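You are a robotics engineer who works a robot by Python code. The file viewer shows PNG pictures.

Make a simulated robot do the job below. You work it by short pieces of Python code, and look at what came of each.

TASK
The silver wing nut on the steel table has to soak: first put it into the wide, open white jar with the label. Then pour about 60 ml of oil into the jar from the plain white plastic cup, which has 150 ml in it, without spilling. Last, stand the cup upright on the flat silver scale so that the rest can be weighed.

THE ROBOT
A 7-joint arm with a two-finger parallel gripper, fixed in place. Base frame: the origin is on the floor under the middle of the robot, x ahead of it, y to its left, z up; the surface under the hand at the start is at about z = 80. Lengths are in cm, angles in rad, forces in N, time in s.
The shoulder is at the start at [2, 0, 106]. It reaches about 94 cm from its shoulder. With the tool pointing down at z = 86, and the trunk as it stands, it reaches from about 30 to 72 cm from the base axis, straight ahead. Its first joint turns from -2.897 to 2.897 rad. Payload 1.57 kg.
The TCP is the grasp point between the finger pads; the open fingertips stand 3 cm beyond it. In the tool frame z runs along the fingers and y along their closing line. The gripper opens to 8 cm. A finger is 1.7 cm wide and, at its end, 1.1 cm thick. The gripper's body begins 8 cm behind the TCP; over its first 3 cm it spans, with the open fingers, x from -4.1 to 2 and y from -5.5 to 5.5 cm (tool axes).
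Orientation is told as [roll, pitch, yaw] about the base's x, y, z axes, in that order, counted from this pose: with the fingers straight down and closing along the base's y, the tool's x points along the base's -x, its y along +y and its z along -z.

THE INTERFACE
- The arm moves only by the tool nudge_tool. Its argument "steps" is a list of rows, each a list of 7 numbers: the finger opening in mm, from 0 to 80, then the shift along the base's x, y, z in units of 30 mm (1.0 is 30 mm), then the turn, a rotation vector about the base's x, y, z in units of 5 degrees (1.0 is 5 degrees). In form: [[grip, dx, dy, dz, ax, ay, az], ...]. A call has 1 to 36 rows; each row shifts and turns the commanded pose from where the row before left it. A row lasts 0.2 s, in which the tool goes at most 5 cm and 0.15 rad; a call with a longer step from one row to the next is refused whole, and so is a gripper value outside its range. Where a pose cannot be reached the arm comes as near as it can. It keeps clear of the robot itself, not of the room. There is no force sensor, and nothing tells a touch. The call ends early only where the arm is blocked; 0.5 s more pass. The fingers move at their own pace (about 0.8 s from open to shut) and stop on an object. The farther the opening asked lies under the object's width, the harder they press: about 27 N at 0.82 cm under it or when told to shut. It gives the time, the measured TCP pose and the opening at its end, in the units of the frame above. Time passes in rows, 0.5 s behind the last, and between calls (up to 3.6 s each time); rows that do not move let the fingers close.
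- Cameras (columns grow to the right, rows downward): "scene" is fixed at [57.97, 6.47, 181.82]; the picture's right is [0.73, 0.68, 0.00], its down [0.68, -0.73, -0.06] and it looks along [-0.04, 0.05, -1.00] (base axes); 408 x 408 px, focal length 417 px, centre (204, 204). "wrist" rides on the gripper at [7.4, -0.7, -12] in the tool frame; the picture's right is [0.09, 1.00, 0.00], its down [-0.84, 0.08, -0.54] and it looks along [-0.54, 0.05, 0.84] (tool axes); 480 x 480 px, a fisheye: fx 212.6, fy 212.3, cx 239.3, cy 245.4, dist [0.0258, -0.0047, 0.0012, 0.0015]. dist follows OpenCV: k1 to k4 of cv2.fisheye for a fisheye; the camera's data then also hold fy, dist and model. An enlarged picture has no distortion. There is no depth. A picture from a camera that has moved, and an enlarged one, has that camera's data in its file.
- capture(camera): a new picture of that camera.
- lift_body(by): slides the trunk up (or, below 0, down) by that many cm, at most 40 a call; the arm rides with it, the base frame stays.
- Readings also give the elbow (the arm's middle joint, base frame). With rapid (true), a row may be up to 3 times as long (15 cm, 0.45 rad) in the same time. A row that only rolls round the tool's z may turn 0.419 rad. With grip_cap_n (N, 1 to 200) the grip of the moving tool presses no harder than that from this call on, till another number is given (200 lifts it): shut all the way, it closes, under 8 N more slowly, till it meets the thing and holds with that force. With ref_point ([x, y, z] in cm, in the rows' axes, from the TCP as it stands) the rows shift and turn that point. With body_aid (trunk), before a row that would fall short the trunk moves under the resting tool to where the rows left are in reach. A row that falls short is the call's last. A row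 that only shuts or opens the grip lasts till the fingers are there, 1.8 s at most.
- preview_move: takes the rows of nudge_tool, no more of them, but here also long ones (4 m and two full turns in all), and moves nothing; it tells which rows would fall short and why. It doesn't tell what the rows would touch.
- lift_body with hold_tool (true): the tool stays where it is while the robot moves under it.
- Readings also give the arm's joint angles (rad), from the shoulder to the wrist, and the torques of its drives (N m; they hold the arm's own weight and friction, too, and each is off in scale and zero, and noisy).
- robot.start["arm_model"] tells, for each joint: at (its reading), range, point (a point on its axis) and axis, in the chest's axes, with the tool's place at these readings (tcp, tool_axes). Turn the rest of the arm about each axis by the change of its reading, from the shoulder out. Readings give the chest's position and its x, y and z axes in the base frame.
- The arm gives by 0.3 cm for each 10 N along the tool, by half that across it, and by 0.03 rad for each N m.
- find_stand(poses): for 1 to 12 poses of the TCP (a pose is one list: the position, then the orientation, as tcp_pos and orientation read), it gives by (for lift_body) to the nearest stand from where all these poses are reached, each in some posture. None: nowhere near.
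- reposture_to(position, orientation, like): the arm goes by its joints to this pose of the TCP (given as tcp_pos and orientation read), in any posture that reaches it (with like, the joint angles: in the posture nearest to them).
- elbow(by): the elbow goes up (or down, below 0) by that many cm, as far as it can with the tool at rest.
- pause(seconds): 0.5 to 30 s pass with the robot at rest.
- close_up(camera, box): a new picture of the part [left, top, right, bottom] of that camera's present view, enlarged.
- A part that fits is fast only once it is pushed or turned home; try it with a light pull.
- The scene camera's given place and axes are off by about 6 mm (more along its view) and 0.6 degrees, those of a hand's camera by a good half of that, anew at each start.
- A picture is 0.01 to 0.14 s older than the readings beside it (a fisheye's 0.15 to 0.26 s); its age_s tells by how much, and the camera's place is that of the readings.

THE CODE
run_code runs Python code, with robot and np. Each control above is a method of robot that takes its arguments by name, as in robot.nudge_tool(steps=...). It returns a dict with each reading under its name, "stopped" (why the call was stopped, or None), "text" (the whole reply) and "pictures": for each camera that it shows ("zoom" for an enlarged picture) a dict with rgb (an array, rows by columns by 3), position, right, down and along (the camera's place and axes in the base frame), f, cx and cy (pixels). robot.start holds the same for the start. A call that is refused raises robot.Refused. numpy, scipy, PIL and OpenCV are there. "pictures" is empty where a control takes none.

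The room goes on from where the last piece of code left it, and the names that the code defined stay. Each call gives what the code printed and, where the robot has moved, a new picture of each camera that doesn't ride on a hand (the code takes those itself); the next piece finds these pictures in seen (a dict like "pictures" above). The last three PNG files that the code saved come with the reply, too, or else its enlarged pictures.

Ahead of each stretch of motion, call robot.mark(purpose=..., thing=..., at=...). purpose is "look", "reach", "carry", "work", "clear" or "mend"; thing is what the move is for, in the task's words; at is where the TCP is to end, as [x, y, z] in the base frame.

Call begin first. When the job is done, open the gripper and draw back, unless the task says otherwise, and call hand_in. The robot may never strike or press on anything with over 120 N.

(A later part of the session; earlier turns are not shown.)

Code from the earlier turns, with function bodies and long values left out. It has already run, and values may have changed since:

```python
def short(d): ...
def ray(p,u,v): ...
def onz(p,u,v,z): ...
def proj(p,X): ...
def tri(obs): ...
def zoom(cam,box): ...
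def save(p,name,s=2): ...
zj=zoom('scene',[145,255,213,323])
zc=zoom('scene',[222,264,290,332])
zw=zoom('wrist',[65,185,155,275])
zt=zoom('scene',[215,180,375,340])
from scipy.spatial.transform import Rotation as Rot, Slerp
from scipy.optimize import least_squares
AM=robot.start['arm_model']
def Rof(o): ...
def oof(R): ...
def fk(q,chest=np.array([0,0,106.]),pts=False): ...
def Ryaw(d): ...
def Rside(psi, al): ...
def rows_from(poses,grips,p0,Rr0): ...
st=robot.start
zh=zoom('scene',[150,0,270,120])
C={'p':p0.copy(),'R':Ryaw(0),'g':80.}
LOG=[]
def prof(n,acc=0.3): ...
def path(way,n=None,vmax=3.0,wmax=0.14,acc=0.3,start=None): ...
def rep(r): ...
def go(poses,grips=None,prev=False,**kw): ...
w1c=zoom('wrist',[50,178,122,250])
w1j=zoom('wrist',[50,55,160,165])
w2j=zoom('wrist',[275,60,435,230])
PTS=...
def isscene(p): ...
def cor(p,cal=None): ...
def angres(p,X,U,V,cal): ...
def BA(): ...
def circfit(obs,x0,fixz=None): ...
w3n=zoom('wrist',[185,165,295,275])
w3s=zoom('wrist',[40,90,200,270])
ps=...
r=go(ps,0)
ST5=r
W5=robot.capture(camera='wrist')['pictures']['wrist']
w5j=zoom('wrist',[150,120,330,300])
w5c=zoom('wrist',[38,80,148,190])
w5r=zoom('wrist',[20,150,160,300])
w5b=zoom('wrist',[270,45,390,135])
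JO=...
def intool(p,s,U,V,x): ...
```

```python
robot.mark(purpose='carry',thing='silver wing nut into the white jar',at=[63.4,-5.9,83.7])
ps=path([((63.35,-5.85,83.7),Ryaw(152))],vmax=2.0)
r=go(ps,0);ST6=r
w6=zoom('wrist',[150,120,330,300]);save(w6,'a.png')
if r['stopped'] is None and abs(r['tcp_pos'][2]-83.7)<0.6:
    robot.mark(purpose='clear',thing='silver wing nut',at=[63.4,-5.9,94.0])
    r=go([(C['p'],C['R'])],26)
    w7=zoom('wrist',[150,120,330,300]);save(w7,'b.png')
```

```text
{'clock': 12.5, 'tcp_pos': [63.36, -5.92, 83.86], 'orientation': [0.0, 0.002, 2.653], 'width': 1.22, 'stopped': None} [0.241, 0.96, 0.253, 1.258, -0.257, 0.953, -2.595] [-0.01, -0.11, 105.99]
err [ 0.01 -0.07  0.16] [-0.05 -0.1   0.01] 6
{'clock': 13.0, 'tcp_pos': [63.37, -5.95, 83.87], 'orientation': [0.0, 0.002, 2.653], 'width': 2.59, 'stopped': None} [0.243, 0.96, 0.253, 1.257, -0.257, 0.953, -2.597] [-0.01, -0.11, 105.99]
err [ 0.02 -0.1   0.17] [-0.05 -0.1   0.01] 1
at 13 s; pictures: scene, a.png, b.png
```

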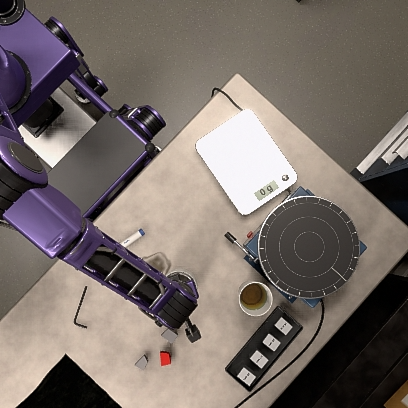

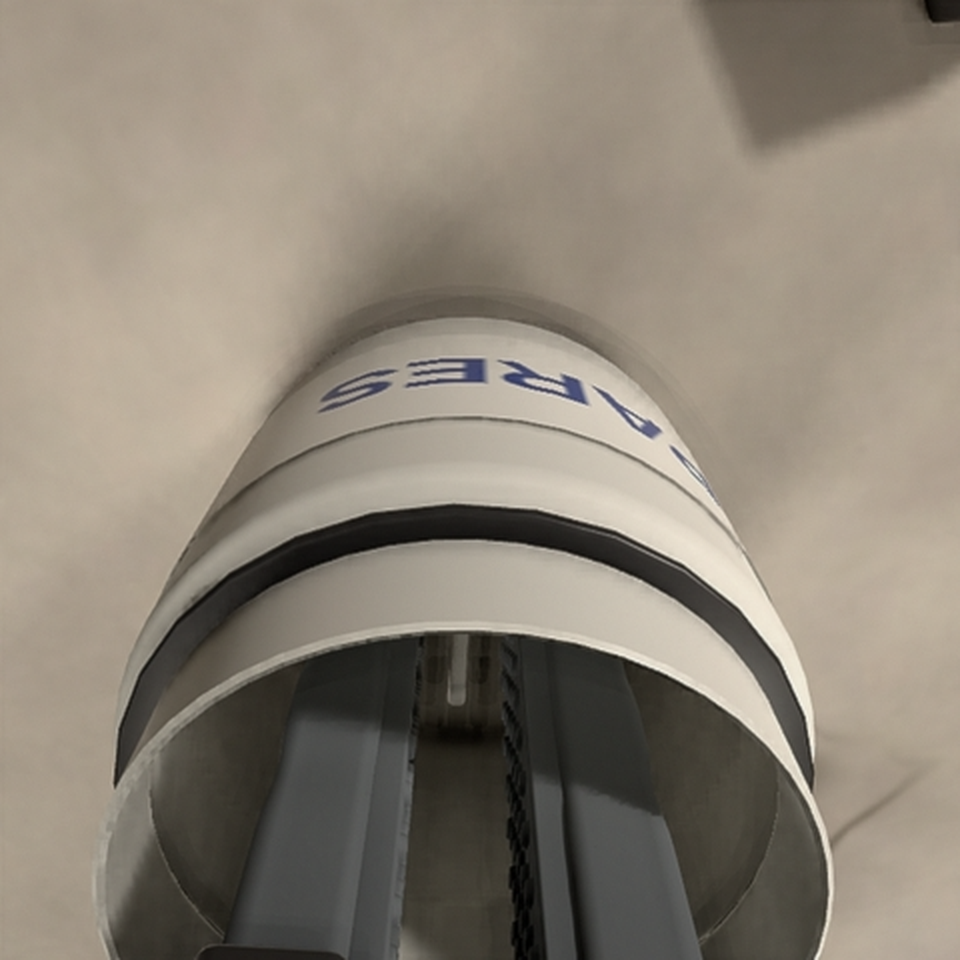

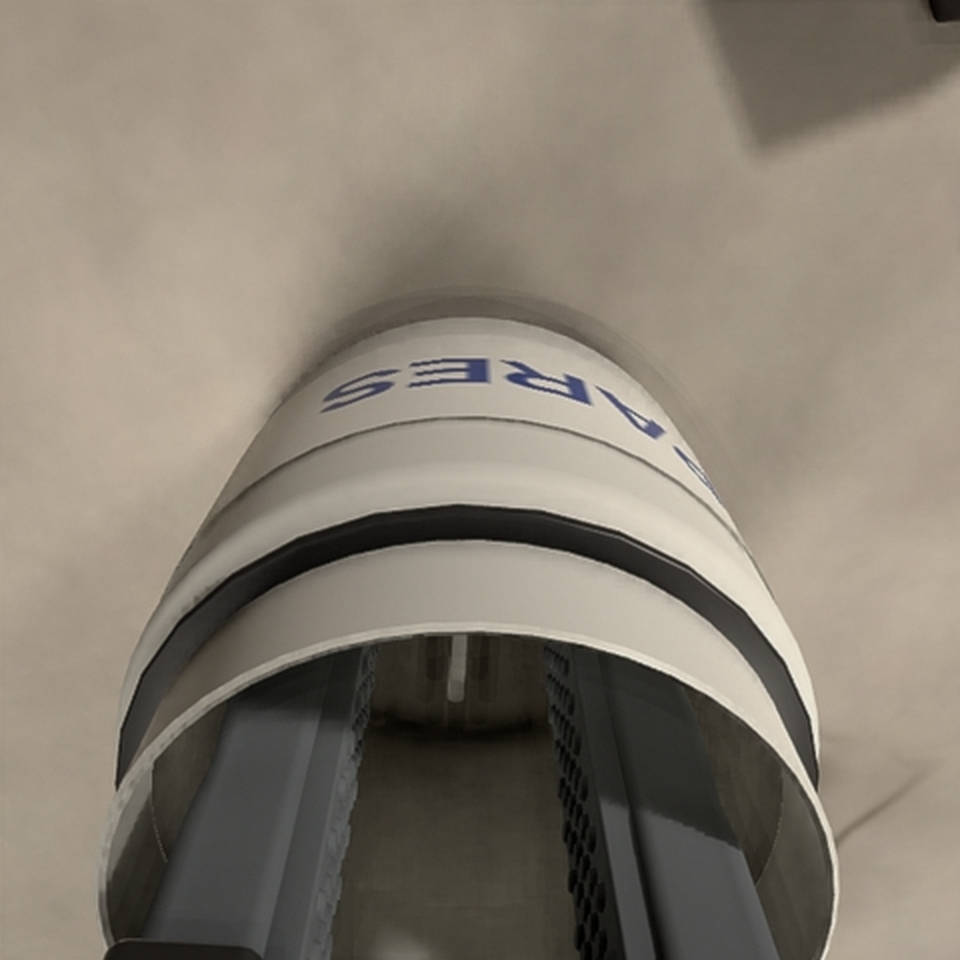

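```python
PTS['nut'].append((w3n,464,528));PTS['plate']+=[(w3s,682,551),(w5r,776,378)];PTS['screw']+=[(w3s,606,509),(w5r,719,355)]
PTS['T'].append((w5r,479,700));PTS['dA'].append((w5r,669,692));PTS['dB'].append((w5r,547,711));PTS['dC'].append((w5r,512,668));PTS['dD'].append((w5r,634,651))
PTS['r1'].append((w5b,255,448));PTS['r4'].append((w5b,197,429));PTS['g1'].append((w5b,364,486))
PTS['g10a']=[(zt,304,741),(w5c,528,352)];PTS['g10b']=[(zt,339,700),(w5c,477,407)];PTS['g10c']=[(zt,396,749),(w5c,347,225)];PTS['g10d']=[(zt,361,790),(w5c,402,156)]
PTS['hub']=[(w3s,474,440),(w5r,635,367)]
CAL,X=BA()
JO2=JO+[(w6,[(470,627),(103,870),(828,870),(250,675),(700,685)])]
print('jar',circfit(JO2,[63,-6,89,3.7]))
print('cup outer',circfit([(zc,[(405,218),(607,423),(405,627),(203,423)]),(w1c,[(245,487),(355,399),(652,635),(535,732)]),(w5c,[(325,590),(405,499),(677,775),(595,874)]),(w5r,[(545,293),(652,165)])],[77,4,89,3.7]))
print('oil',circfit([(zc,[(541,390),(380,555),(495,505),(262,507),(495,275)]),(w1c,[(436,440),(470,525),(545,590),(635,625)]),(w5c,[(518,660),(560,592),(555,750),(650,832)])],[77,4,86,3.2]))
print('disc',circfit([(zt,[(480,80),(741,341),(480,604),(218,341)])],[77,21,89,11],89.0))
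for nm,(U,V) in {'body corner':(141,331),'body far':(497,652)}.items(): print(nm,onz(cor(zt),U/2,V/2,86))
print('tray',onz(cor(zc),678/2,500/2,81.3),onz(cor(zc),400/2,815/2,81.3))
```

```text
cost 88.7178060621985 cal [ 1.6570e-01 -3.2800e-02 -2.6680e-01  5.5000e-03  1.0100e-02 -3.3000e-03
  6.7600e-02  4.0600e-02  3.0000e-02 -1.1800e-02  5.0000e-04  4.2000e-03
  8.1270e-01  1.0700e-01  3.0052e+00] [0.4675 0.4336 0.3081 0.0043 0.0046 0.0029 0.0418 0.1301 0.1897 0.0021
 0.0013 0.0025 0.1118 0.0553 0.0975]
dA [61.03 22.37 82.26] [0.06 0.07 0.26] [np.float64(0.3), np.float64(1.8), np.float64(0.8), np.float64(1.6)]
dB [62.36 28.2  82.39] [0.07 0.07 0.26] [np.float64(0.6), np.float64(1.8), np.float64(0.6), np.float64(2.3), np.float64(1.4)]
dC [64.63 27.75 82.3 ] [0.07 0.09 0.26] [np.float64(0.6), np.float64(4.1), np.float64(2.3), np.float64(1.2), np.float64(2.1)]
dD [63.28 21.84 82.32] [0.06 0.07 0.26] [np.float64(0.1), np.float64(2.7), np.float64(0.5), np.float64(2.0)]
T [64.02 30.33 82.5 ] [0.07 0.08 0.26] [np.float64(0.2), np.float64(0.5), np.float64(1.5), np.float64(1.3), np.float64(0.9)]
nut [59.26  8.84 81.01] [0.05 0.04 0.25] [np.float64(0.7), np.float64(0.5), np.float64(0.5), np.float64(1.7)]
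knob [62.83 10.81 82.34] [0.05 0.05 0.29] [np.float64(0.2), np.float64(1.7), np.float64(0.2)]
stain [ 54.97 -13.87  79.85] [0.09 0.11 0.3 ] [np.float64(0.3), np.float64(3.4), np.float64(2.4), np.float64(6.2)]
plate [70.04  9.42 80.27] [0.06 0.06 0.27] [np.float64(0.5), np.float64(1.6), np.float64(2.5), np.float64(3.1), np.float64(1.8)]
screw [71.45 10.28 80.95] [0.06 0.05 0.26] [np.float64(0.3), np.float64(0.6), np.float64(5.4), np.float64(2.2), np.float64(2.8)]
r1 [ 72.75 -22.28  81.6 ] [0.13 0.17 0.35] [np.float64(1.2), np.float64(2.4), np.float64(4.5), np.float64(2.7)]
r4 [ 73.94 -20.34  81.8 ] [0.15 0.17 0.38] [np.float64(1.8), np.float64(3.9), np.float64(4.2), np.float64(4.1)]
g1 [ 68.43 -26.58  80.74] [0.24 0.23 0.49] [np.float64(2.4), np.float64(4.8), np.float64(6.5), np.float64(58.4)]
allen [ 46.99 -21.49  80.15] [0.13 0.15 0.29] [np.float64(0.3), np.float64(1.5)]
rot [77.96 21.01 89.07] [0.11 0.1  0.34] [np.float64(0.2), np.float64(2.2)]
g10a [86.01  2.85 81.43] [0.12 0.1  0.29] [np.float64(0.3), np.float64(0.9)]
g10b [85.98  5.34 81.3 ] [0.11 0.1  0.28] [np.float64(0.1), np.float64(0.4)]
g10c [89.48  5.49 81.22] [0.12 0.1  0.28] [np.float64(0.0), np.float64(0.1)]
g10d [89.55  2.99 81.23] [0.13 0.1  0.29] [np.float64(0.0), np.float64(0.1)]
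hub [71.98 10.33 84.42] [0.08 0.09 0.27] [np.float64(0.9), np.float64(2.4)]
jar (array([63.23, -5.86, 89.33,  3.66]), array([-0.12,  0.06,  0.08, -0.06,  0.17,  0.26, -0.18, -0.2 ,  0.03,
       -0.07, -0.04,  0.07,  0.09, -0.04, -0.11, -0.01, -0.11, -0.03,
        0.03,  0.14,  0.06,  0.14, -0.28,  0.16, -0.06]))
cup outer (array([76.8 ,  4.48, 90.09,  3.69]), array([-0.06,  0.01,  0.01, -0.04,  0.01, -0.06, -0.04,  0.11, -0.07,
       -0.04,  0.07,  0.02,  0.02,  0.04]))
oil (array([76.83,  4.44, 86.13,  3.11]), array([ 0.03, -0.02,  0.  , -0.03,  0.02,  0.02,  0.06,  0.05,  0.12,
       -0.05, -0.08, -0.18,  0.07]))
disc (array([77.91, 21.05, 89.  , 11.42]), array([-0.03,  0.03, -0.03,  0.03]))
body corner [67.14053105 11.34106325 86.        ]
body far [88.42760898 11.76923375 86.        ]
tray [83.64229887  6.85510395 81.3       ] [83.77060227 -1.43937834 81.3       ]
at 13 s; pictures: none, as the robot has not moved
```

```python
PTS['g1']=PTS['g1'][:3]
import io,contextlib
with contextlib.redirect_stdout(io.StringIO()): CAL,X=BA()
print(np.round(CAL,4))
print('jar',circfit(JO2,[63,-6,89,3.7])[0])
CO=[(zc,[(405,218),(607,423),(405,627),(203,423)]),(w1c,[(245,487),(355,399),(652,635),(535,732)]),(w5c,[(325,590),(405,499),(677,775),(595,874)]),(w5r,[(545,293),(652,165)])]
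print('cup',circfit(CO,[77,4,89,3.7])[0])
CUP=np.array([76.82,4.5,80.0]);JAR=np.array([63.28,-5.88,89.35])
def boxpts(x0,x1,y0,y1,z0,z1,h=0.3):
    g=[np.linspace(a,b,max(2,int((b-a)/h)+1)) for a,b in((x0,x1),(y0,y1),(z0,z1))];G=np.array(np.meshgrid(*g)).reshape(3,-1).T
    m=(np.isclose(G,[x0,y0,z0])|np.isclose(G,[x1,y1,z1])).any(1);return G[m]
def hand(wd):
    h=wd/2;P=[]
    for s in(1,-1):
        P+=[boxpts(-.85,.85,h,h+1.15,0,3)*[1,s,1],boxpts(-.95,.95,h,h+1.55,-8,0)*[1,s,1]]
    P+=[boxpts(-2,2,-max(4.6,h+1.6),max(4.6,h+1.6),-12,-7.7,.5),boxpts(-5.5,-2,-2,2,-13,-8,.5)]
    a=np.linspace(0,6.28,40);P+=[np.c_[5*np.cos(a),5*np.sin(a),np.full(40,z)] for z in np.arange(-27,-12,1.)]
    P+=[boxpts(6,9.5,-2.5,1.2,-15,-11,.5)]
    return np.vstack(P)
def cyl(P,c,r,z0,z1):
    dr=np.hypot(P[:,0]-c[0],P[:,1]-c[1])-r;dz=np.maximum(z0-P[:,2],P[:,2]-z1)
    return (np.hypot(np.maximum(dr,0),np.maximum(dz,0))+np.minimum(np.maximum(dr,dz),0)).min()
def bx(P,lo,hi):
    d=np.maximum(np.array(lo)-P,P-np.array(hi));return (np.linalg.norm(np.maximum(d,0),axis=1)+np.minimum(d.max(1),0)).min()
def clear(P): return dict(disc=cyl(P,(77.9,21.05),11.45,87.0,89.2),body=bx(P,(65,11.2,80),(89,31,87)),lever=bx(P,(62.5,9.9,80),(73,11.5,85.4)),jar=min(cyl(P,JAR,3.75,80,89.4),cyl(P,JAR,4.25,80,87.9)),tray=bx(P,(83.3,-20,80),(93,7,81.6)),table=P[:,2].min()-80)
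def rd(d): return {k:round(float(v),2) for k,v in d.items()}
H8=hand(8)
for psi,al in((12,45),(25,45),(32,45),(40,45),(32,40),(32,50)):
    R=Rside(psi,al);g=CUP+[0,0,5]-R[:,2]*1.0
    cs=[clear(H8@R.T+g-R[:,2]*b) for b in np.arange(0,9,1.)];print(psi,al,rd({k:min(c[k] for c in cs) for k in cs[0]}))
# volumes
def vol(r0,r1,Hh,th,lev=None,n=120):
    z=(np.arange(n)+.5)/n*Hh;r=r0+(r1-r0)*z/Hh
    lev=Hh*np.cos(th)-r1*np.sin(th) if lev is None else lev
    x=np.clip((z*np.cos(th)-lev)/max(np.sin(th),1e-6)/r,-1,1)
    return (r*r*(np.arccos(x)-x*np.sqrt(1-x*x))).sum()*Hh/n
for th in range(40,76,3): print(th,round(vol(2.63,3.5,9.85,np.radians(th)),1),end='; ')
print(vol(2.63,3.5,9.85,1e-4,5.9))
```

```text
[ 0.0899  0.0124 -0.1483  0.0058  0.0109 -0.0023  0.0933  0.0317  0.0202
 -0.0123 -0.0009  0.0028]
jar [63.24 -5.86 89.37  3.66]
cup [76.78  4.46 90.16  3.68]
12 45 {'disc': 0.18, 'body': 1.24, 'lever': 0.82, 'jar': 2.26, 'tray': 4.3, 'table': 2.98}
25 45 {'disc': 0.84, 'body': 1.18, 'lever': 0.96, 'jar': 0.76, 'tray': 3.57, 'table': 2.98}
32 45 {'disc': 1.25, 'body': 1.26, 'lever': 1.15, 'jar': 0.75, 'tray': 3.23, 'table': 2.98}
40 45 {'disc': 1.84, 'body': 1.46, 'lever': 1.44, 'jar': 0.79, 'tray': 2.87, 'table': 2.98}
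32 40 {'disc': 1.34, 'body': 1.23, 'lever': 1.15, 'jar': -0.26, 'tray': 3.23, 'table': 3.06}
32 50 {'disc': 1.17, 'body': 1.31, 'lever': 1.15, 'jar': 1.81, 'tray': 3.2, 'table': 2.92}
40 191.1; 43 181.1; 46 170.4; 49 158.7; 52 145.9; 55 131.8; 58 116.0; 61 98.9; 64 81.8; 67 65.4; 70 50.1; 73 36.1; 155.6007254024488
at 13 s; pictures: none, as the robot has not moved
```

```python
for U,V in((484,492),(585,400),(495,425),(595,322)): print(np.round(intool(zh,st,U,V,-4.1),2))
def cuppts():
    a=np.linspace(0,6.283,90);return np.vstack([np.c_[r*np.cos(a),r*np.sin(a),np.full(90,z)] for z,r in zip(np.linspace(0,10.15,40),np.linspace(2.8,3.7,40))])
CP=cuppts();H66=hand(6.5)
def pourpose(Rg,off,az,th,lip,Hh=10.15,rl=3.62):
    # Rg tool orientation with cup upright, off = TCP - cup base, az pour azimuth
    e=np.array([np.cos(np.radians(az)),np.sin(np.radians(az)),0]);Q=Rot.from_rotvec(np.cross([0,0,1],e)*np.radians(th)).as_matrix()
    base=np.array(lip)-Q@(e*rl+[0,0,Hh]);return base+Q@off,Q@Rg,base,Q
for phi in(-90,-60,-45,-30,0):
  out=[]
  for th in(30,40,46,52,58,64):
    R=Rside(20,48);off=np.array([0,0,5])-R[:,2]*1.0;az=20+phi;e=np.array([np.cos(np.radians(az)),np.sin(np.radians(az)),0])
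    for h in np.arange(1,8,.1):
        p,Rr,b,Q=pourpose(R,off,az,th,JAR-0.8*e+[0,0,h])
        if min(clear(H66@Rr.T+p)['jar'],clear(CP@Q.T+b)['jar'])>0.8: break
    out.append(round(h,1))
  print(phi,out)
def ik(p,R,q0):
    def res(q):
        t,M=fk(q);return np.r_[(t-p),30*Rot.from_matrix(M@R.T).as_rotvec(),0.3*(q-q0)]
    return least_squares(res,q0).x
Rg=Rside(30,48);g=CUP+[0,0,5]-Rg[:,2]*1.0
for psi,phi in((30,-90),(30,-60),(30,-45),(20,-45),(10,-90)):
    R=Rside(psi,48);off=np.array([0,0,5])-R[:,2];az=psi+phi;e=np.array([np.cos(np.radians(az)),np.sin(np.radians(az)),0])
    way=[(np.array([63.35,-5.85,94.5]),Ryaw(152)),(g-Rg[:,2]*12,Rg),(g,Rg),(g+[-1,-1,10],Rg),pourpose(R,off,az,30,JAR-e+[0,0,7])[:2],pourpose(R,off,az,65,JAR-e+[0,0,3])[:2],pourpose(R,off,az,10,JAR-3*e+[0,0,10])[:2],(np.array([53,24.5,88]),Rside(45,48))]
    print(psi,phi,go(way,prev=True))
    q=np.array(LOG[-1]['joint angles']);s0=(C['p'],C['R'])
    for wv in way:
        for pp,RR in path([wv],start=s0): q=ik(pp,RR,q)
        s0=wv
        if (psi,phi) in((30,-45),(30,-90)): print(np.round(q,2))
```

```text
[-4.1  -1.4  -7.79]
[-4.1   1.81 -6.96]
[ -4.1   -1.34 -11.1 ]
[ -4.1    1.58 -11.05]
-90 [np.float64(7.5), np.float64(6.1), np.float64(5.2), np.float64(4.7), np.float64(4.2), np.float64(3.7)]
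-60 [np.float64(7.3), np.float64(6.3), np.float64(5.7), np.float64(4.0), np.float64(3.0), np.float64(2.2)]
-45 [np.float64(6.7), np.float64(5.8), np.float64(4.0), np.float64(3.1), np.float64(2.6), np.float64(2.2)]
-30 [np.float64(5.8), np.float64(4.3), np.float64(3.6), np.float64(3.0), np.float64(2.6), np.float64(2.2)]
0 [np.float64(5.8), np.float64(4.3), np.float64(3.6), np.float64(3.1), np.float64(2.6), np.float64(2.2)]
30 -90 would fall short: row 3, 4, 5 (row 3: joint 7 at its end (1 is at the shoulder); short by 1.9 cm and 0.0 rad; another posture of the arm reaches the last pose; with body_aid the robot looks for a place from which the rows are in reach)
[ 0.25  0.82  0.28  1.2  -0.22  1.15 -2.62]
[ 0.69  0.87  0.84  1.58 -0.4   0.31 -3.58]
[ 0.45  1.13  0.71  1.27 -0.44  0.3  -3.56]
[ 0.52  0.97  0.79  1.31 -0.4   0.44 -3.55]
[ 1.08  1.06  1.16  1.75 -0.16  0.55 -3.68]
[ 1.09  1.38  1.22  1.52  0.07  0.89 -3.62]
[ 1.01  0.8   1.07  1.91 -0.26  0.29 -3.65]
[ 0.16  0.68  0.59  2.06 -0.15 -0.15 -3.57]
30 -60 would fall short: row 3, 4, 5 (row 3: joint 7 at its end (1 is at the shoulder); short by 1.9 cm and 0.0 rad; another posture of the arm reaches the last pose; with body_aid the robot looks for a place from which the rows are in reach)
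30 -45 would fall short: row 3, 4, 5 (row 3: joint 7 at its end (1 is at the shoulder); short by 1.9 cm and 0.0 rad; another posture of the arm reaches the last pose; with body_aid the robot looks for a place from which the rows are in reach)
[ 0.25  0.82  0.28  1.2  -0.22  1.15 -2.62]
[ 0.69  0.87  0.84  1.58 -0.4   0.31 -3.58]
[ 0.45  1.13  0.71  1.27 -0.44  0.3  -3.56]
[ 0.52  0.97  0.79  1.31 -0.4   0.44 -3.55]
[ 0.91  0.83  0.94  1.64 -0.19  0.86 -3.6 ]
[ 0.65  1.11  0.81  1.06 -0.11  1.6  -3.39]
[ 1.08  0.71  1.05  1.94 -0.25  0.41 -3.69]
[ 0.16  0.68  0.58  2.06 -0.16 -0.16 -3.56]
20 -45 would fall short: row 3, 4 (row 3: joint 7 at its end (1 is at the shoulder); short by 1.9 cm and 0.0 rad; another posture of the arm reaches the last pose; with body_aid the robot looks for a place from which the rows are in reach)
10 -90 would fall short: row 3, 4 (row 3: joint 7 at its end (1 is at the shoulder); short by 1.9 cm and 0.0 rad; another posture of the arm reaches the last pose; with body_aid the robot looks for a place from which the rows are in reach)
at 13 s; pictures: scene
```

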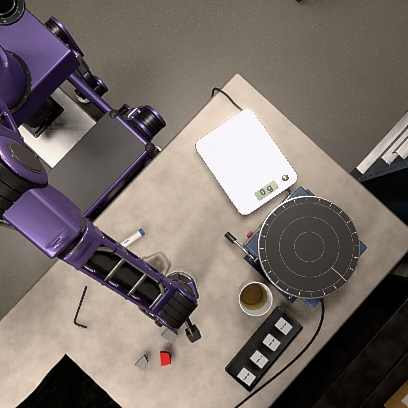

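```python
LIM=np.array(AM['range'])
def ik3(p,R,q0,q3):
    def res(q):
        t,M=fk(q);return np.r_[(t-p),30*Rot.from_matrix(M@R.T).as_rotvec(),20*(q[2]-q3),0.01*(q-q0)]
    s=least_squares(res,q0);return s.x
def show(p,R,q0,lst=(0.3,0,-0.3,-0.6)):
    for q3 in lst:
        q0=ik3(p,R,q0,q3);print('  ',np.round(q0,2),np.round(fk(q0,pts=True)[2][3],0))
qs=np.array([0.2,1.1,0.3,1.27,-1.0,0.45,-2.8])
for psi,al in((30,48),(22,48),(30,43)):
    R=Rside(psi,al);gg=CUP+[0,0,5]-R[:,2];print(psi,al,'grasp');show(gg,R,qs);print('pre');show(gg-R[:,2]*12,R,qs)
R=Rside(30,48);off=np.array([0,0,5])-R[:,2]
for phi in(-45,-60):
  az=30+phi;e=np.array([np.cos(np.radians(az)),np.sin(np.radians(az)),0])
  for th in(0,30,63): print('pour',phi,th);show(*pourpose(R,off,az,th,JAR-e+[0,0,3+(63-th)/7])[:2],qs,(0,-0.3))
for psi in(45,60,75): print('scale',psi);show(np.array([53,24.5,88]),Rside(psi,48),qs,(0,-0.3,-.6))
for psi,al in((10,48),(15,45),(18,45),(20,42),(25,42)):
    Rg=Rside(psi,al);g=CUP+[0,0,5]-Rg[:,2]
    print(psi,al,go([(np.array([63.35,-5.85,94.5]),Ryaw(152)),(g-Rg[:,2]*12,Rg),(g,Rg),(g+[-1,-1,10],Rg)],prev=True)[:110])
```

```text
30 48 grasp
   [ 0.23  1.02  0.3   1.27  0.59  0.32 -4.33] [ 34.  -6. 122.]
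   [ 0.05  1.    0.    1.27  1.06  0.43 -4.61] [ 34.  -2. 122.]
   [-0.12  1.02 -0.3   1.27  1.36  0.58 -4.72] [ 34.   3. 122.]
   [-0.28  1.09 -0.6   1.27  1.6   0.74 -4.75] [ 35.   7. 120.]
pre
   [ 0.35  0.71  0.3   1.58  0.75  0.37 -4.48] [ 27.  -8. 131.]
   [ 0.13  0.69  0.    1.58  1.08  0.48 -4.69] [ 28.  -3. 131.]
   [-0.08  0.71 -0.3   1.58  1.3   0.62 -4.79] [ 28.   1. 131.]
   [-0.27  0.78 -0.6   1.58  1.48  0.77 -4.83] [ 29.   5. 129.]
22 48 grasp
   [ 0.2   1.    0.3   1.33  0.43  0.19 -4.05] [ 34.  -5. 123.]
   [ 0.02  0.98  0.    1.33  1.08  0.31 -4.51] [ 34.  -1. 123.]
   [-0.16  1.   -0.3   1.33  1.4   0.45 -4.65] [ 34.   4. 123.]
   [-0.33  1.07 -0.6   1.33  1.63  0.62 -4.67] [ 34.   9. 121.]
pre
   [ 0.3   0.67  0.3   1.66 -2.43 -0.23 -1.16] [ 26.  -6. 132.]
   [ 0.08  0.65  0.    1.66 -2.02 -0.34 -1.46] [ 27.  -2. 132.]
   [-0.14  0.67 -0.3   1.66 -1.79 -0.47 -1.57] [ 27.   2. 132.]
   [-0.34  0.74 -0.6   1.66 -1.62 -0.62 -1.61] [ 28.   7. 131.]
30 43 grasp
   [ 0.25  1.02  0.3   1.33 -2.11 -0.28 -1.63] [ 34.  -7. 122.]
   [ 0.07  1.    0.    1.33 -1.76 -0.43 -1.8 ] [ 34.  -2. 122.]
   [-0.11  1.02 -0.3   1.33 -1.54 -0.59 -1.82] [ 34.   3. 122.]
   [-0.28  1.09 -0.6   1.33 -1.35 -0.76 -1.79] [ 35.   7. 120.]
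pre
   [ 0.38  0.71  0.3   1.66 -1.97 -0.35 -1.78] [ 27.  -9. 131.]
   [ 0.16  0.69  0.    1.66 -1.74 -0.49 -1.88] [ 27.  -4. 131.]
   [-0.06  0.71 -0.3   1.66 -1.59 -0.63 -1.91] [ 28.   0. 131.]
   [-0.27  0.78 -0.6   1.66 -1.46 -0.79 -1.9 ] [ 29.   5. 129.]
pour -45 0
   [ 0.28  0.44 -0.    1.96 -1.89 -0.53 -1.86] [ 20.  -5. 137.]
   [ 0.03  0.46 -0.3   1.96 -1.78 -0.64 -1.91] [ 21.  -2. 137.]
pour -45 30
   [ 0.28  0.6   0.    1.63  0.61  0.97 -4.18] [ 24.  -6. 134.]
   [ 0.06  0.62 -0.3   1.63  0.79  1.06 -4.29] [ 26.  -3. 133.]
pour -45 63
   [ 0.28  0.95  0.    1.11  0.49  1.62 -3.77] [ 32.  -9. 124.]
   [ 0.12  0.97 -0.3   1.11  0.69  1.69 -3.88] [ 33.  -5. 124.]
pour -60 0
   [ 0.26  0.45 -0.    1.95 -1.89 -0.52 -1.84] [ 20.  -5. 137.]
   [ 0.01  0.46 -0.3   1.95 -1.77 -0.63 -1.9 ] [ 21.  -1. 137.]
pour -60 30
   [ 0.29  0.61  0.    1.66  0.78  0.97 -4.28] [ 25.  -7. 133.]
   [ 0.07  0.63 -0.3   1.66  0.95  1.07 -4.38] [ 26.  -3. 133.]
pour -60 63
   [ 0.33  0.92  0.    1.24  0.73  1.54 -3.88] [ 31. -10. 125.]
   [ 0.16  0.95 -0.3   1.24  0.92  1.64 -3.98] [ 33.  -6. 124.]
scale 45
   [-0.33  0.59  0.    2.06 -1.02 -0.35 -2.5 ] [ 24.   7. 134.]
   [-0.58  0.61 -0.3   2.06 -1.1  -0.48 -2.32] [ 22.  12. 133.]
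   [-0.83  0.68 -0.6   2.06 -1.12 -0.63 -2.18] [ 20.  17. 132.]
scale 60
   [-0.26  0.63  0.    1.98 -1.51 -0.5  -2.28] [ 25.   6. 133.]
   [-0.5   0.65 -0.3   1.98 -1.44 -0.65 -2.25] [ 24.  11. 133.]
   [-0.74  0.72 -0.6   1.98 -1.36 -0.82 -2.21] [ 23.  16. 131.]
scale 75
   [-0.21  0.68  0.    1.86 -1.84 -0.67 -2.2 ] [ 27.   5. 132.]
   [-0.44  0.71 -0.3   1.86 -1.7  -0.82 -2.25] [ 26.  10. 131.]
   [-0.67  0.78 -0.6   1.86 -1.56 -1.   -2.26] [ 25.  16. 129.]
10 48 every row is in reach
15 45 every row is in reach
18 45 every row is in reach
20 42 every row is in reach
25 42 every row is in reach
at 13 s; pictures: scene
```

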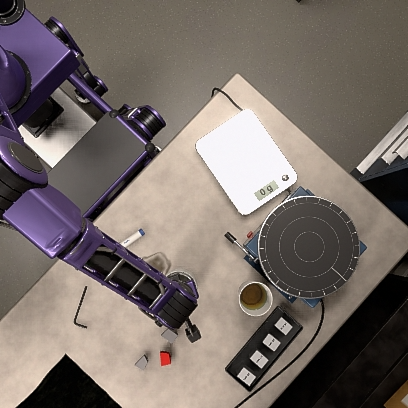

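```python
Rg=Rside(30,45);G=CUP+[0,0,5]-Rg[:,2]*1.0
PRE=G-Rg[:,2]*13
qa=ik(np.array([63.35,-5.85,96.]),Ryaw(152),np.array(LOG[-1]['joint angles']))
qb=ik3(PRE,Rg,np.array([0.16,0.69,0,1.66,-1.74,-0.49,-1.88]),0.0);print(np.round(qa,2),np.round(qb,2),PRE,G)
H26=hand(2.6)
for s in np.linspace(0,1,11):
    t,M=fk(qa+(qb-qa)*s);P=H26@M.T+t;print(np.round(t,1),np.round(M[:,2],2),round(clear(P)['jar'],1),round(cyl(P,CUP,3.7,80,90.2),1))
for b in np.arange(13,-1,-2.):
    P=H8@Rg.T+G-Rg[:,2]*b;print(b,rd(clear(P)),round(min(np.linalg.norm(P-c,axis=1).min() for c in (CP[::7]+CUP)),2))
```

```text
[ 0.25  0.8   0.28  1.19 -0.22  1.18 -2.62] [ 0.16  0.67 -0.    1.65 -1.88 -0.49 -1.75] [68.2467859  -0.44974747 94.89949494] [76.20762756  4.14644661 85.70710678]
[63.3 -5.8 96. ] [ 0. -0. -1.] 3.6 11.1
[65.8 -9.4 95.6] [ 0.14 -0.16 -0.98] 2.9 11.9
[ 68.3 -12.1  96. ] [ 0.28 -0.27 -0.92] 5.2 13.1
[ 70.7 -13.7  96.9] [ 0.42 -0.34 -0.84] 8.5 13.9
[ 72.9 -14.1  98. ] [ 0.55 -0.35 -0.76] 10.7 14.2
[ 74.6 -13.3  98.9] [ 0.67 -0.3  -0.68] 10.7 13.8
[ 75.5 -11.5  99.3] [ 0.75 -0.21 -0.63] 10.5 12.3
[75.5 -9.  99.1] [ 0.79 -0.08 -0.61] 10.0 9.8
[74.3 -6.  98.2] [ 0.78  0.07 -0.62] 9.2 6.9
[71.9 -3.  96.7] [ 0.73  0.22 -0.65] 8.1 4.6
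[68.2 -0.4 94.9] [ 0.61  0.35 -0.71] 5.4 4.8
13.0 {'disc': 8.22, 'body': 8.25, 'lever': 8.5, 'jar': 5.5, 'tray': 15.38, 'table': 12.18} 5.56
11.0 {'disc': 6.46, 'body': 6.85, 'lever': 6.95, 'jar': 5.4, 'tray': 13.52, 'table': 10.76} 3.78
9.0 {'disc': 4.82, 'body': 5.54, 'lever': 5.42, 'jar': 4.44, 'tray': 11.66, 'table': 9.35} 2.38
7.0 {'disc': 3.46, 'body': 4.27, 'lever': 3.93, 'jar': 3.02, 'tray': 9.81, 'table': 7.93} 1.4
5.0 {'disc': 2.33, 'body': 3.09, 'lever': 2.56, 'jar': 1.61, 'tray': 7.96, 'table': 6.52} 0.89
3.0 {'disc': 1.44, 'body': 2.29, 'lever': 1.47, 'jar': 0.71, 'tray': 6.1, 'table': 5.11} 0.66
1.0 {'disc': 1.42, 'body': 1.59, 'lever': 1.44, 'jar': 0.71, 'tray': 4.25, 'table': 3.69} 0.65
at 13 s; pictures: none, as the robot has not moved
```

```python
def ikw(p,w567,q3,q0):
    f=lambda x:np.r_[x[0],x[1],q3,x[2],w567]
    s=least_squares(lambda x:fk(f(x))[0]-p,q0[[0,1,3]]);return f(s.x)
qb=ik3(PRE,Rg,qb,0.1);print(np.round(qb,2))
MID=np.array([65.5,-2.8,96.]);qm=ikw(MID,[-0.35,0.22,-2.7],0.28,qa);Rm=fk(qm)[1];print(np.round(qm,2),np.round(Rm,2))
for s in np.linspace(0,1,7):
    t,M=fk(qm+(qb-qm)*s);P=H8@M.T+t;print(np.round(t,1),np.round(M[:,2],2),round(clear(P)['jar'],1),round(cyl(P,CUP,3.7,80,90.2),1))
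ps=path([((63.35,-5.85,92.5),Ryaw(152)),((63.4,-5.7,94.8),Ryaw(152)),(MID,Rm)],vmax=2.8)
gr=[];q=np.array(LOG[-1]['joint angles']);gcur=26.
for pp,RR in ps:
    if pp[2]>94.6: gcur=min(80,gcur+14)
    gr.append(gcur);P=hand(gcur/10)@RR.T+pp;q=ik(pp,RR,q);print(np.round(pp,1),gcur,round(clear(P)['jar'],1),np.round(q,2))
print(go(ps,gr,prev=True))
```

```text
[ 0.23  0.67  0.1   1.65 -1.95 -0.44 -1.71]
[ 0.28  0.56  0.28  1.75 -0.35  0.22 -2.7 ] [[ 0.79 -0.16  0.59]
 [-0.22 -0.98  0.02]
 [ 0.57 -0.15 -0.81]]
[65.5 -2.8 96. ] [ 0.59  0.02 -0.81] 2.9 6.6
[67.9 -4.2 97.1] [ 0.68 -0.   -0.73] 5.1 6.1
[69.8 -4.5 98. ] [ 0.74  0.02 -0.67] 7.5 6.1
[70.9 -3.7 98.4] [ 0.78  0.09 -0.62] 9.0 6.0
[71.1 -2.5 98.1] [ 0.77  0.19 -0.61] 9.1 5.6
[70.2 -1.2 96.9] [ 0.71  0.28 -0.64] 7.9 5.0
[68.2 -0.4 94.9] [ 0.61  0.35 -0.71] 5.5 5.5
[63.4 -5.8 84.4] 26.0 -3.0 [ 0.24  0.95  0.26  1.26 -0.25  0.96 -2.6 ]
[63.4 -5.8 86.3] 26.0 -3.0 [ 0.25  0.92  0.26  1.26 -0.25  0.99 -2.6 ]
[63.4 -5.8 88.9] 26.0 -2.5 [ 0.25  0.89  0.27  1.25 -0.24  1.04 -2.61]
[63.4 -5.8 91.8] 26.0 -0.6 [ 0.25  0.85  0.28  1.23 -0.23  1.1  -2.61]
[63.4 -5.7 94.8] 40.0 2.4 [ 0.25  0.82  0.28  1.2  -0.22  1.16 -2.62]
[63.6 -5.4 95.3] 54.0 2.6 [ 0.27  0.73  0.3   1.34 -0.24  0.97 -2.64]
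[63.9 -4.9 95.6] 68.0 2.7 [ 0.29  0.67  0.31  1.48 -0.26  0.78 -2.67]
[64.3 -4.3 95.9] 80 2.8 [ 0.3   0.62  0.32  1.59 -0.29  0.58 -2.68]
[64.9 -3.6 96. ] 80 2.9 [ 0.3   0.58  0.31  1.68 -0.32  0.4  -2.69]
[65.3 -3.  96. ] 80 2.9 [ 0.29  0.57  0.3   1.74 -0.35  0.27 -2.69]
[65.5 -2.8 96. ] 80 2.9 [ 0.28  0.57  0.29  1.75 -0.36  0.22 -2.69]
every row is in reach
at 13 s; pictures: scene
```

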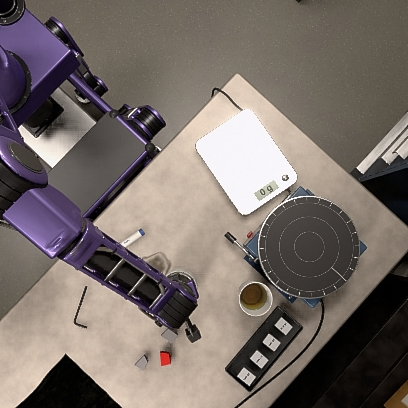

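```python
robot.mark(purpose='clear',thing='white jar',at=[float(v) for v in MID])
gr=[26]*6+[38,50,62,74,80]
r=go(ps,gr)
W8=robot.capture(camera='wrist')['pictures']['wrist'];save(W8,'a.png');ST8=r
w8j=zoom('wrist',[170,60,330,220]);save(w8j,'b.png')
qm=np.array(r['joint angles'])
for s in np.linspace(0,1,7):
    t,M=fk(qm+(qb-qm)*s);P=H8@M.T+t;print(np.round(t,1),np.round(M[:,2],2),round(clear(P)['jar'],1),round(cyl(P,CUP,3.7,80,90.2),1))
```

```text
{'clock': 15.8, 'tcp_pos': [65.42, -2.85, 95.92], 'orientation': [-0.182, 0.607, 2.87], 'width': 7.99, 'stopped': None} [0.298, 0.569, 0.304, 1.751, -0.382, 0.23, -2.674] [-0.01, -0.12, 105.99]
err [-0.08 -0.05 -0.08] [ 0.22  0.21 -0.  ] 11
[65.5 -2.8 95.9] [ 0.59  0.02 -0.81] 2.9 6.6
[67.9 -4.2 97. ] [ 0.68 -0.   -0.74] 5.0 6.1
[69.8 -4.5 97.9] [ 0.74  0.03 -0.67] 7.4 6.0
[70.9 -3.8 98.4] [ 0.77  0.1  -0.63] 8.9 6.0
[71.  -2.5 98. ] [ 0.77  0.19 -0.61] 9.1 5.6
[70.2 -1.2 96.9] [ 0.71  0.28 -0.64] 7.9 5.0
[68.2 -0.4 94.9] [ 0.61  0.35 -0.71] 5.5 5.5
at 16 s; pictures: scene, a.png, b.png
```

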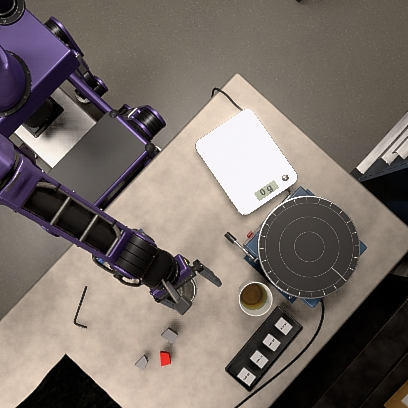

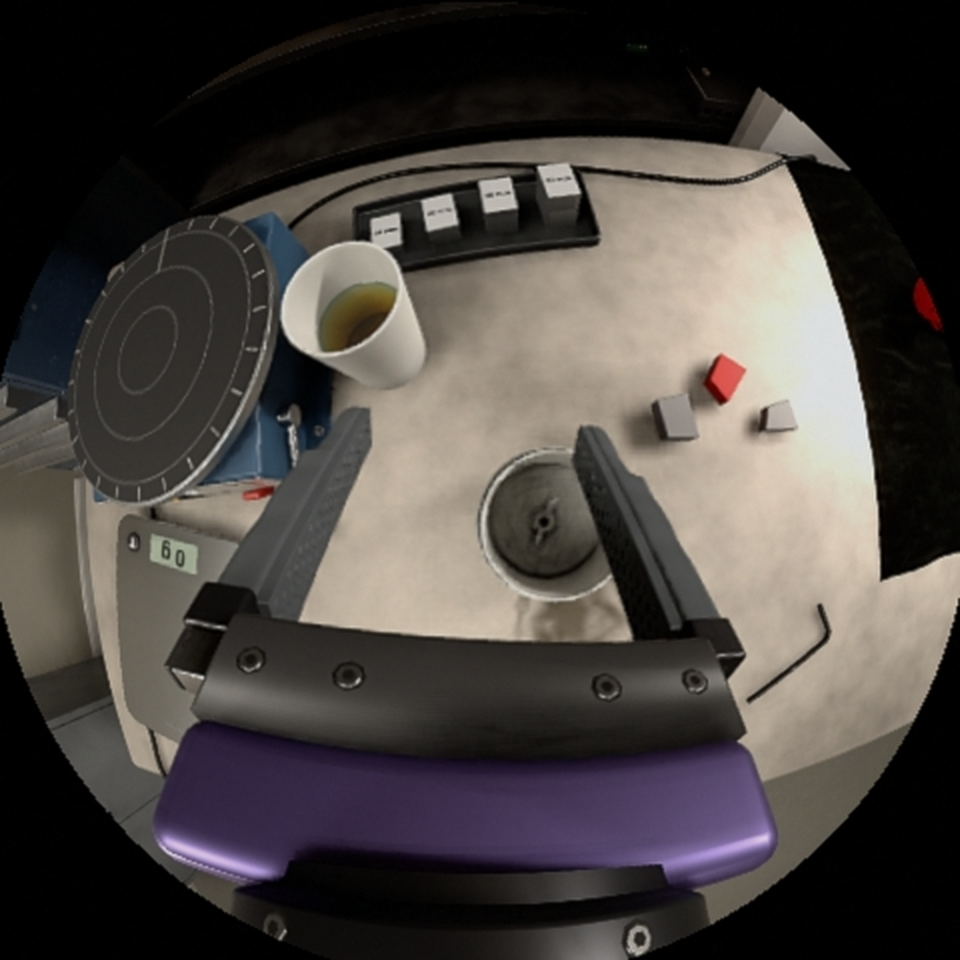

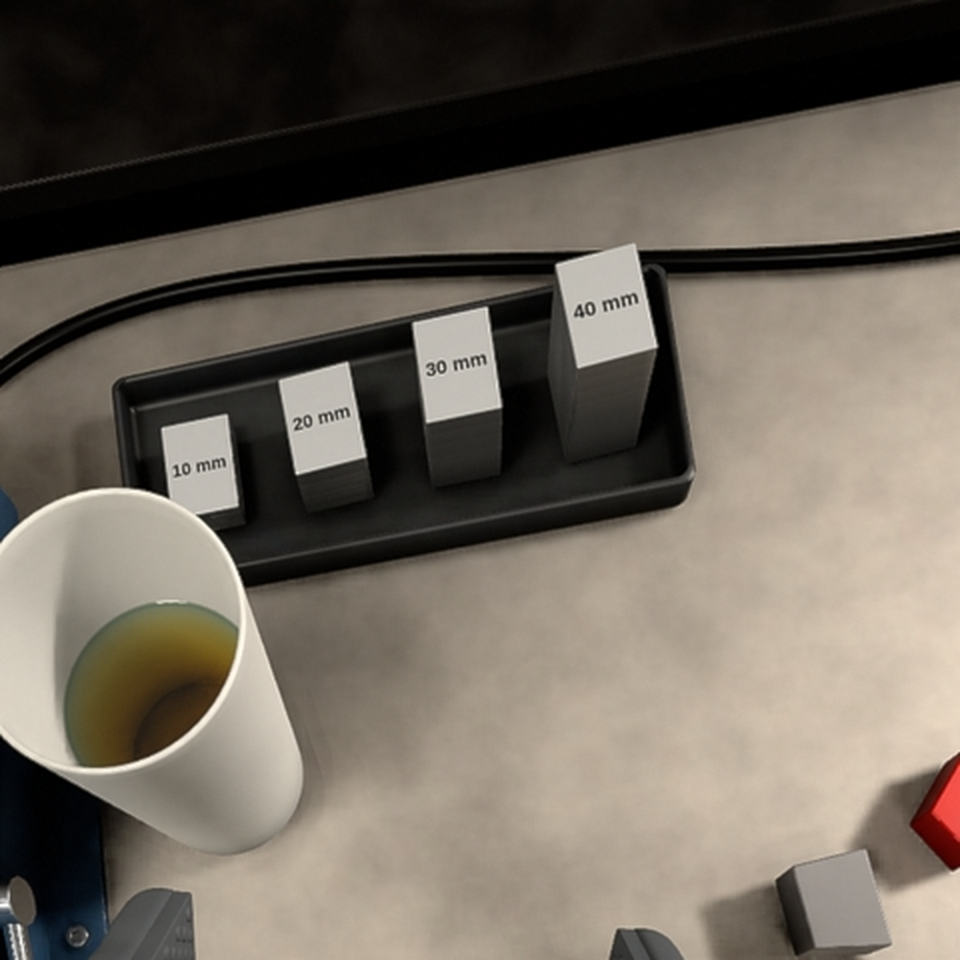

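```python
w8c=zoom('wrist',[130,110,225,205]);w8j2=zoom('wrist',[230,215,320,305])
robot.mark(purpose='reach',thing='white plastic cup',at=[float(v) for v in G])
r=robot.reposture_to(position=[float(v) for v in PRE],orientation=[float(v) for v in oof(Rg)],like=[float(v) for v in qb]);rep(r);LOG.append(r);ST9=r
C['p']=PRE.copy();C['R']=Rg.copy();print(r['text'])
W9=robot.capture(camera='wrist')['pictures']['wrist'];save(W9,'a.png')
w9c=zoom('wrist',[175,105,305,235]);save(w9c,'b.png');save(w8j2,'c.png')
```

```text
{'clock': 18.3, 'tcp_pos': [68.3, -0.45, 94.86], 'orientation': [0.002, 0.788, -2.615], 'width': 7.99, 'stopped': None} [0.215, 0.67, 0.075, 1.656, -1.927, -0.454, -1.731] [0.08, -0.02, 106.09]
clock: 18.3
tcp_pos: [68.3, -0.45, 94.86]
orientation: [0.002, 0.788, -2.615]
width: 7.99
joint angles: [0.215, 0.67, 0.075, 1.656, -1.927, -0.454, -1.731]
joint torques: [0.19, -21.92, 0.03, -7.25, 0.17, -0.28, 0.02]
elbow: [26.78, -5.09, 132.1]
trunk travel left (down, up): [-7.5, 4.0]
chest position: [0.08, -0.02, 106.09]
chest axes: [[1.0, 0.0, -0.0001], [0.0, 1.0, -0.0001], [0.0001, 0.0001, 1.0]]
at 18 s; pictures: scene, a.png, b.png, c.png
```

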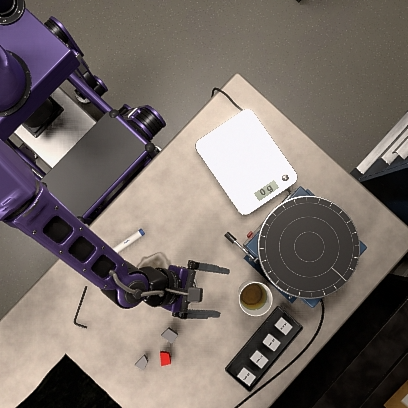

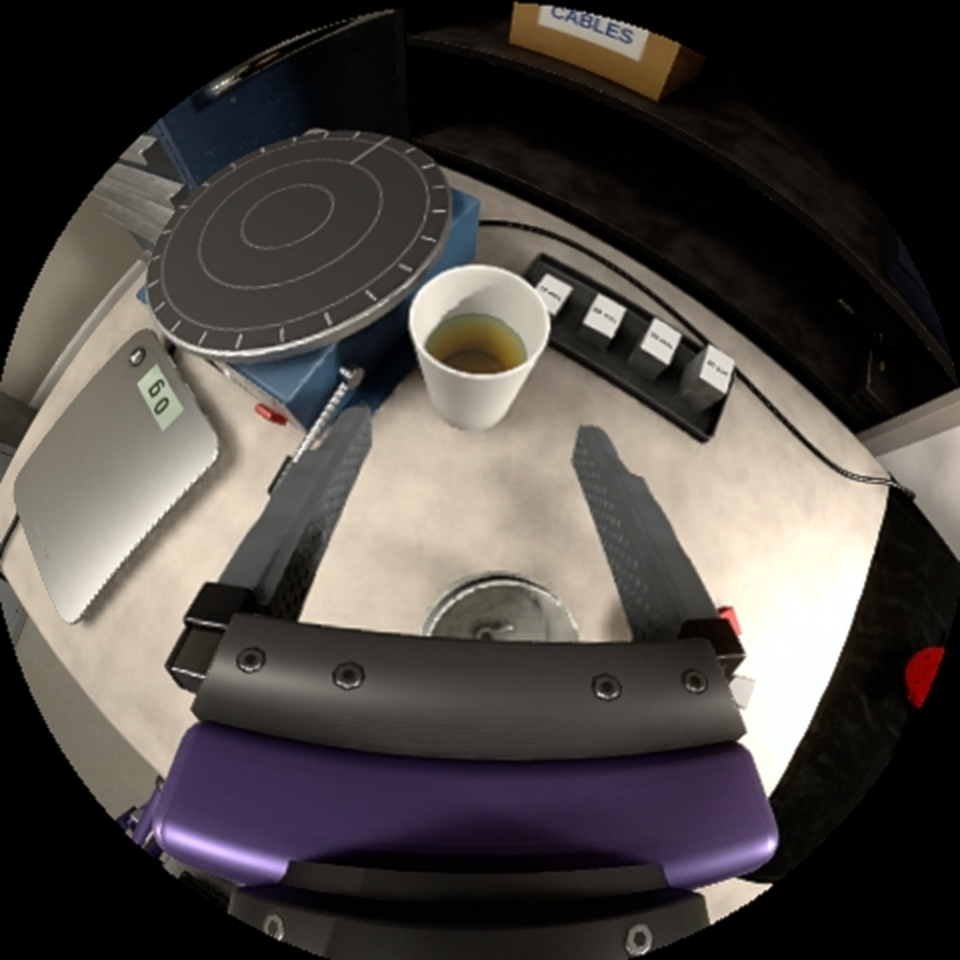

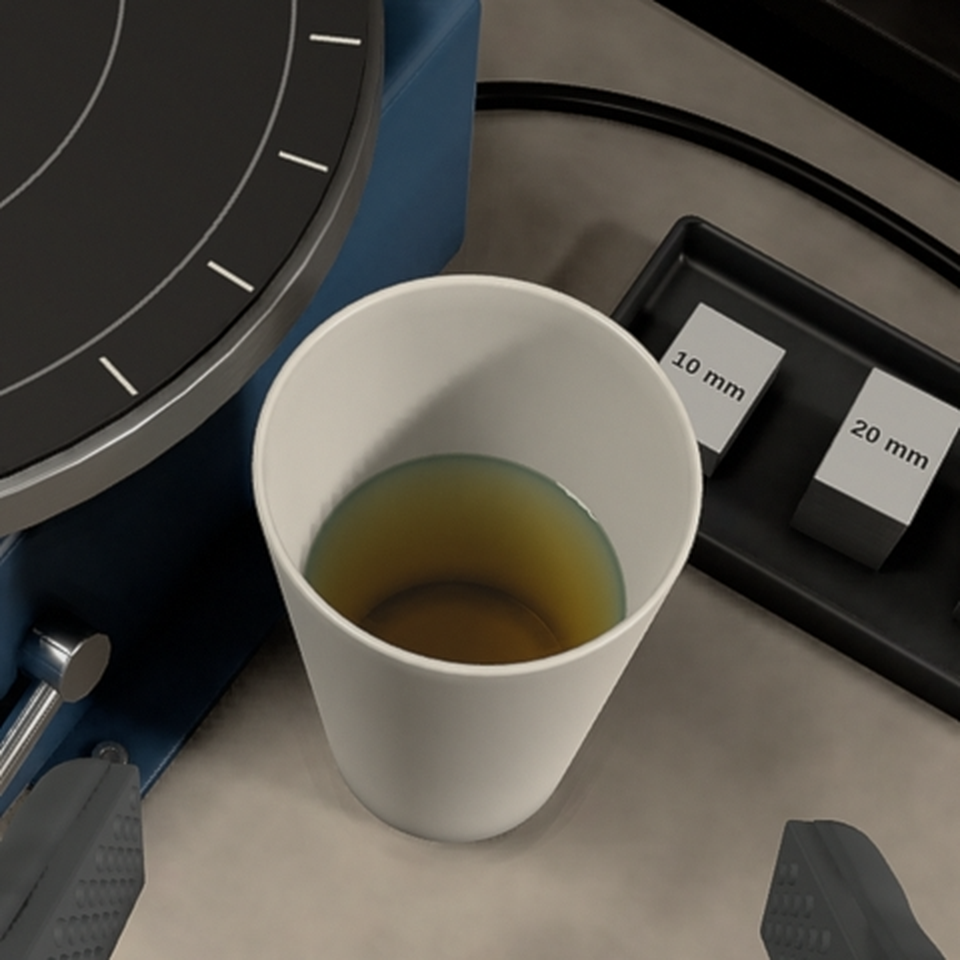

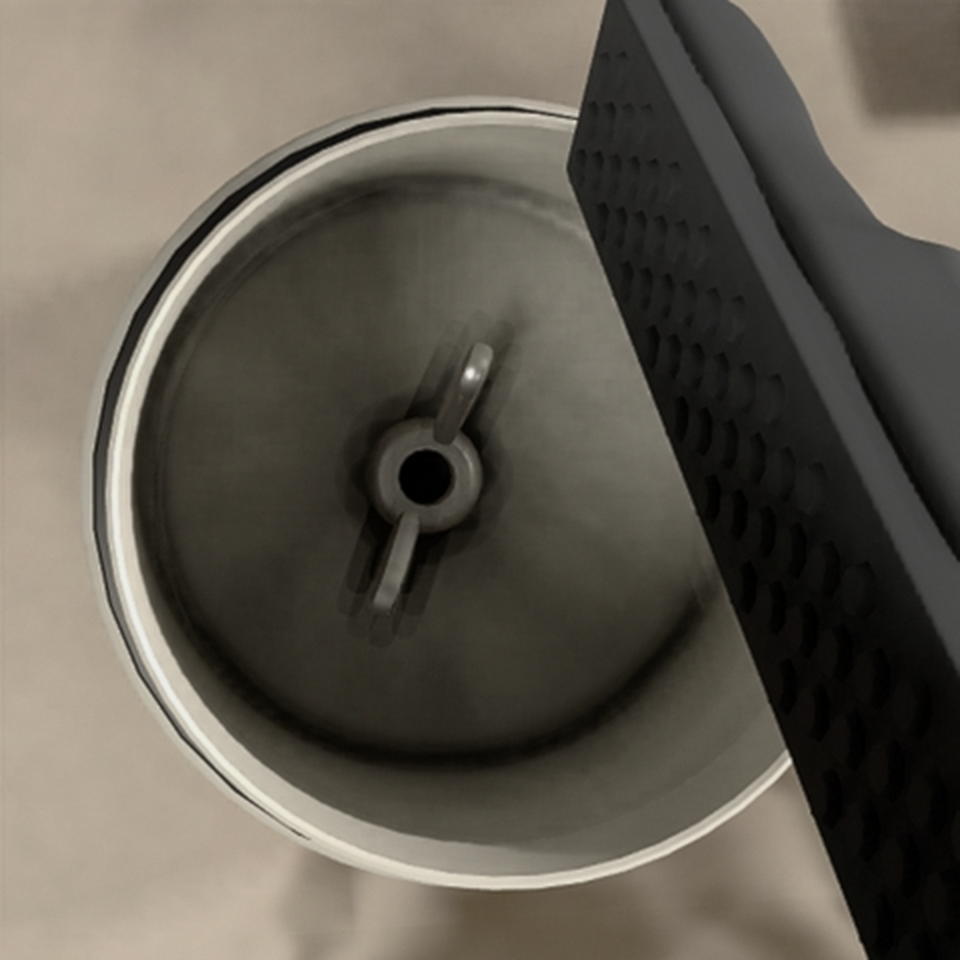

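```python
o9=(w9c,[(470,274),(252,465),(703,485),(480,675),(310,337),(640,342),(320,610),(630,628)])
print('cup9',circfit([o9],[77,4,90,3.7],90.15))
print('cup all',circfit(CO+[o9,(w8j,[(115,489),(247,620),(105,773)])],[77,4,90,3.7]))
print('oil9',circfit([(w9c,[(460,454),(305,575),(627,610),(360,490),(570,492)]),(zc,[(541,390),(380,555),(495,505),(262,507),(495,275)])],[77,4,86,3.1]))
print('base',circfit([(w9c,[(465,841),(390,822),(530,813)])],[77,4,80,2.8],80.15))
print('jar',circfit([(w8j2,[(480,118),(122,510),(520,882),(240,795),(230,220)])],[63,-6,89,3.7],89.37))
for U,V in((385,50),(340,200),(240,350),(100,450)): P=onz(cor(w9c),U/2,V/2,88.9);print(np.round(P,2),np.hypot(*(P[:2]-[77.9,21.05])))
print('hub',tri([(cor(w9c),85/2,667/2),(cor(w5r),635/2,367/2),(cor(w3s),474/2,440/2)]))
off=G-CUP
for psi,phi in((30,-45),(30,-60),(30,-90)):
    R=Rside(psi,45);of=np.array([0,0,5])-R[:,2];az=psi+phi;e=np.array([np.cos(np.radians(az)),np.sin(np.radians(az)),0])
    way=[(G,Rg),(G+[-1.5,-1,10],Rg),pourpose(R,of,az,30,JAR-e+[0,0,7])[:2],pourpose(R,of,az,66,JAR-e+[0,0,3])[:2],pourpose(R,of,az,10,JAR-3*e+[0,0,10])[:2],(np.array([53,24.5,95]),Rside(60,45)),(np.array([53,24.5,88]),Rside(60,45))]
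    print(psi,phi,go(way,prev=True))
```

```text
cup9 (array([76.39,  4.54, 90.01,  3.61]), array([-0.01,  0.04,  0.02, -0.01, -0.02,  0.01, -0.  , -0.01]))
cup all (array([76.68,  4.5 , 90.09,  3.66]), array([-0.13,  0.08,  0.13, -0.06,  0.18, -0.12, -0.14,  0.25,  0.09,
        0.11,  0.01, -0.07, -0.07, -0.03, -0.22,  0.2 , -0.21,  0.13,
       -0.02, -0.3 ,  0.22, -0.03, -0.03,  0.11, -0.06]))
oil9 (array([76.71,  4.54, 85.57,  3.21]), array([ 0.  ,  0.11, -0.17,  0.02, -0.08,  0.02,  0.13,  0.13,  0.01,
       -0.17]))
base (array([76.26,  4.4 , 80.  ,  2.61]), array([ 0., -0., -0.]))
jar (array([63.17, -5.85, 88.18,  3.64]), array([ 0.  , -0.08, -0.04,  0.09,  0.03]))
[83.27 11.12 88.9 ] 11.288772111044851
[80.12  9.93 88.9 ] 11.336571300621904
[76.59  9.57 88.9 ] 11.553725968550921
[73.63 10.33 88.9 ] 11.543406406870632
hub (array([71.80911856, 10.29507477, 84.46916448]), [np.float64(0.27200040024036054), np.float64(0.14086550705582088), np.float64(0.14382422288287156)])
30 -45 every row is in reach
30 -60 every row is in reach
30 -90 every row is in reach
at 18 s; pictures: scene
```

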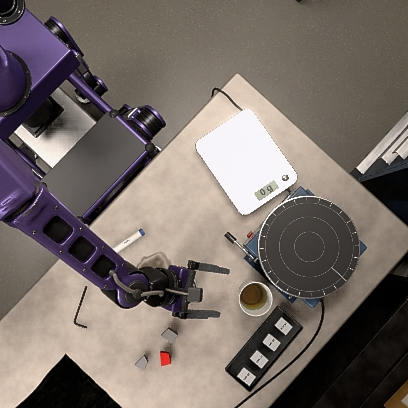

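```python
CUP=np.array([76.6,4.58,79.9]);G=CUP+[0,0,5]-Rg[:,2]*0.9
robot.mark(purpose='reach',thing='white plastic cup',at=[float(v) for v in G])
ps=path([(G-Rg[:,2]*7,Rg),(G,Rg)],vmax=1.9)
r=go(ps,80);ST10=r
W10=robot.capture(camera='wrist')['pictures']['wrist'];save(W10,'a.png')
w10c=zoom('wrist',[145,135,335,325]);save(w10c,'b.png');print(w10c['f'])
z10=zoom('scene',[190,240,300,350]);save(z10,'c.png')
```

```text
{'clock': 20.2, 'tcp_pos': [76.0, 4.26, 85.56], 'orientation': [0.002, 0.784, -2.615], 'width': 7.99, 'stopped': None} [0.099, 0.998, 0.061, 1.325, -1.92, -0.389, -1.676] [0.08, -0.02, 106.09]
err [-0.05 -0.    0.02] [-0.11  0.03  0.09] 8
457.1
at 20 s; pictures: scene, a.png, b.png, c.png
```

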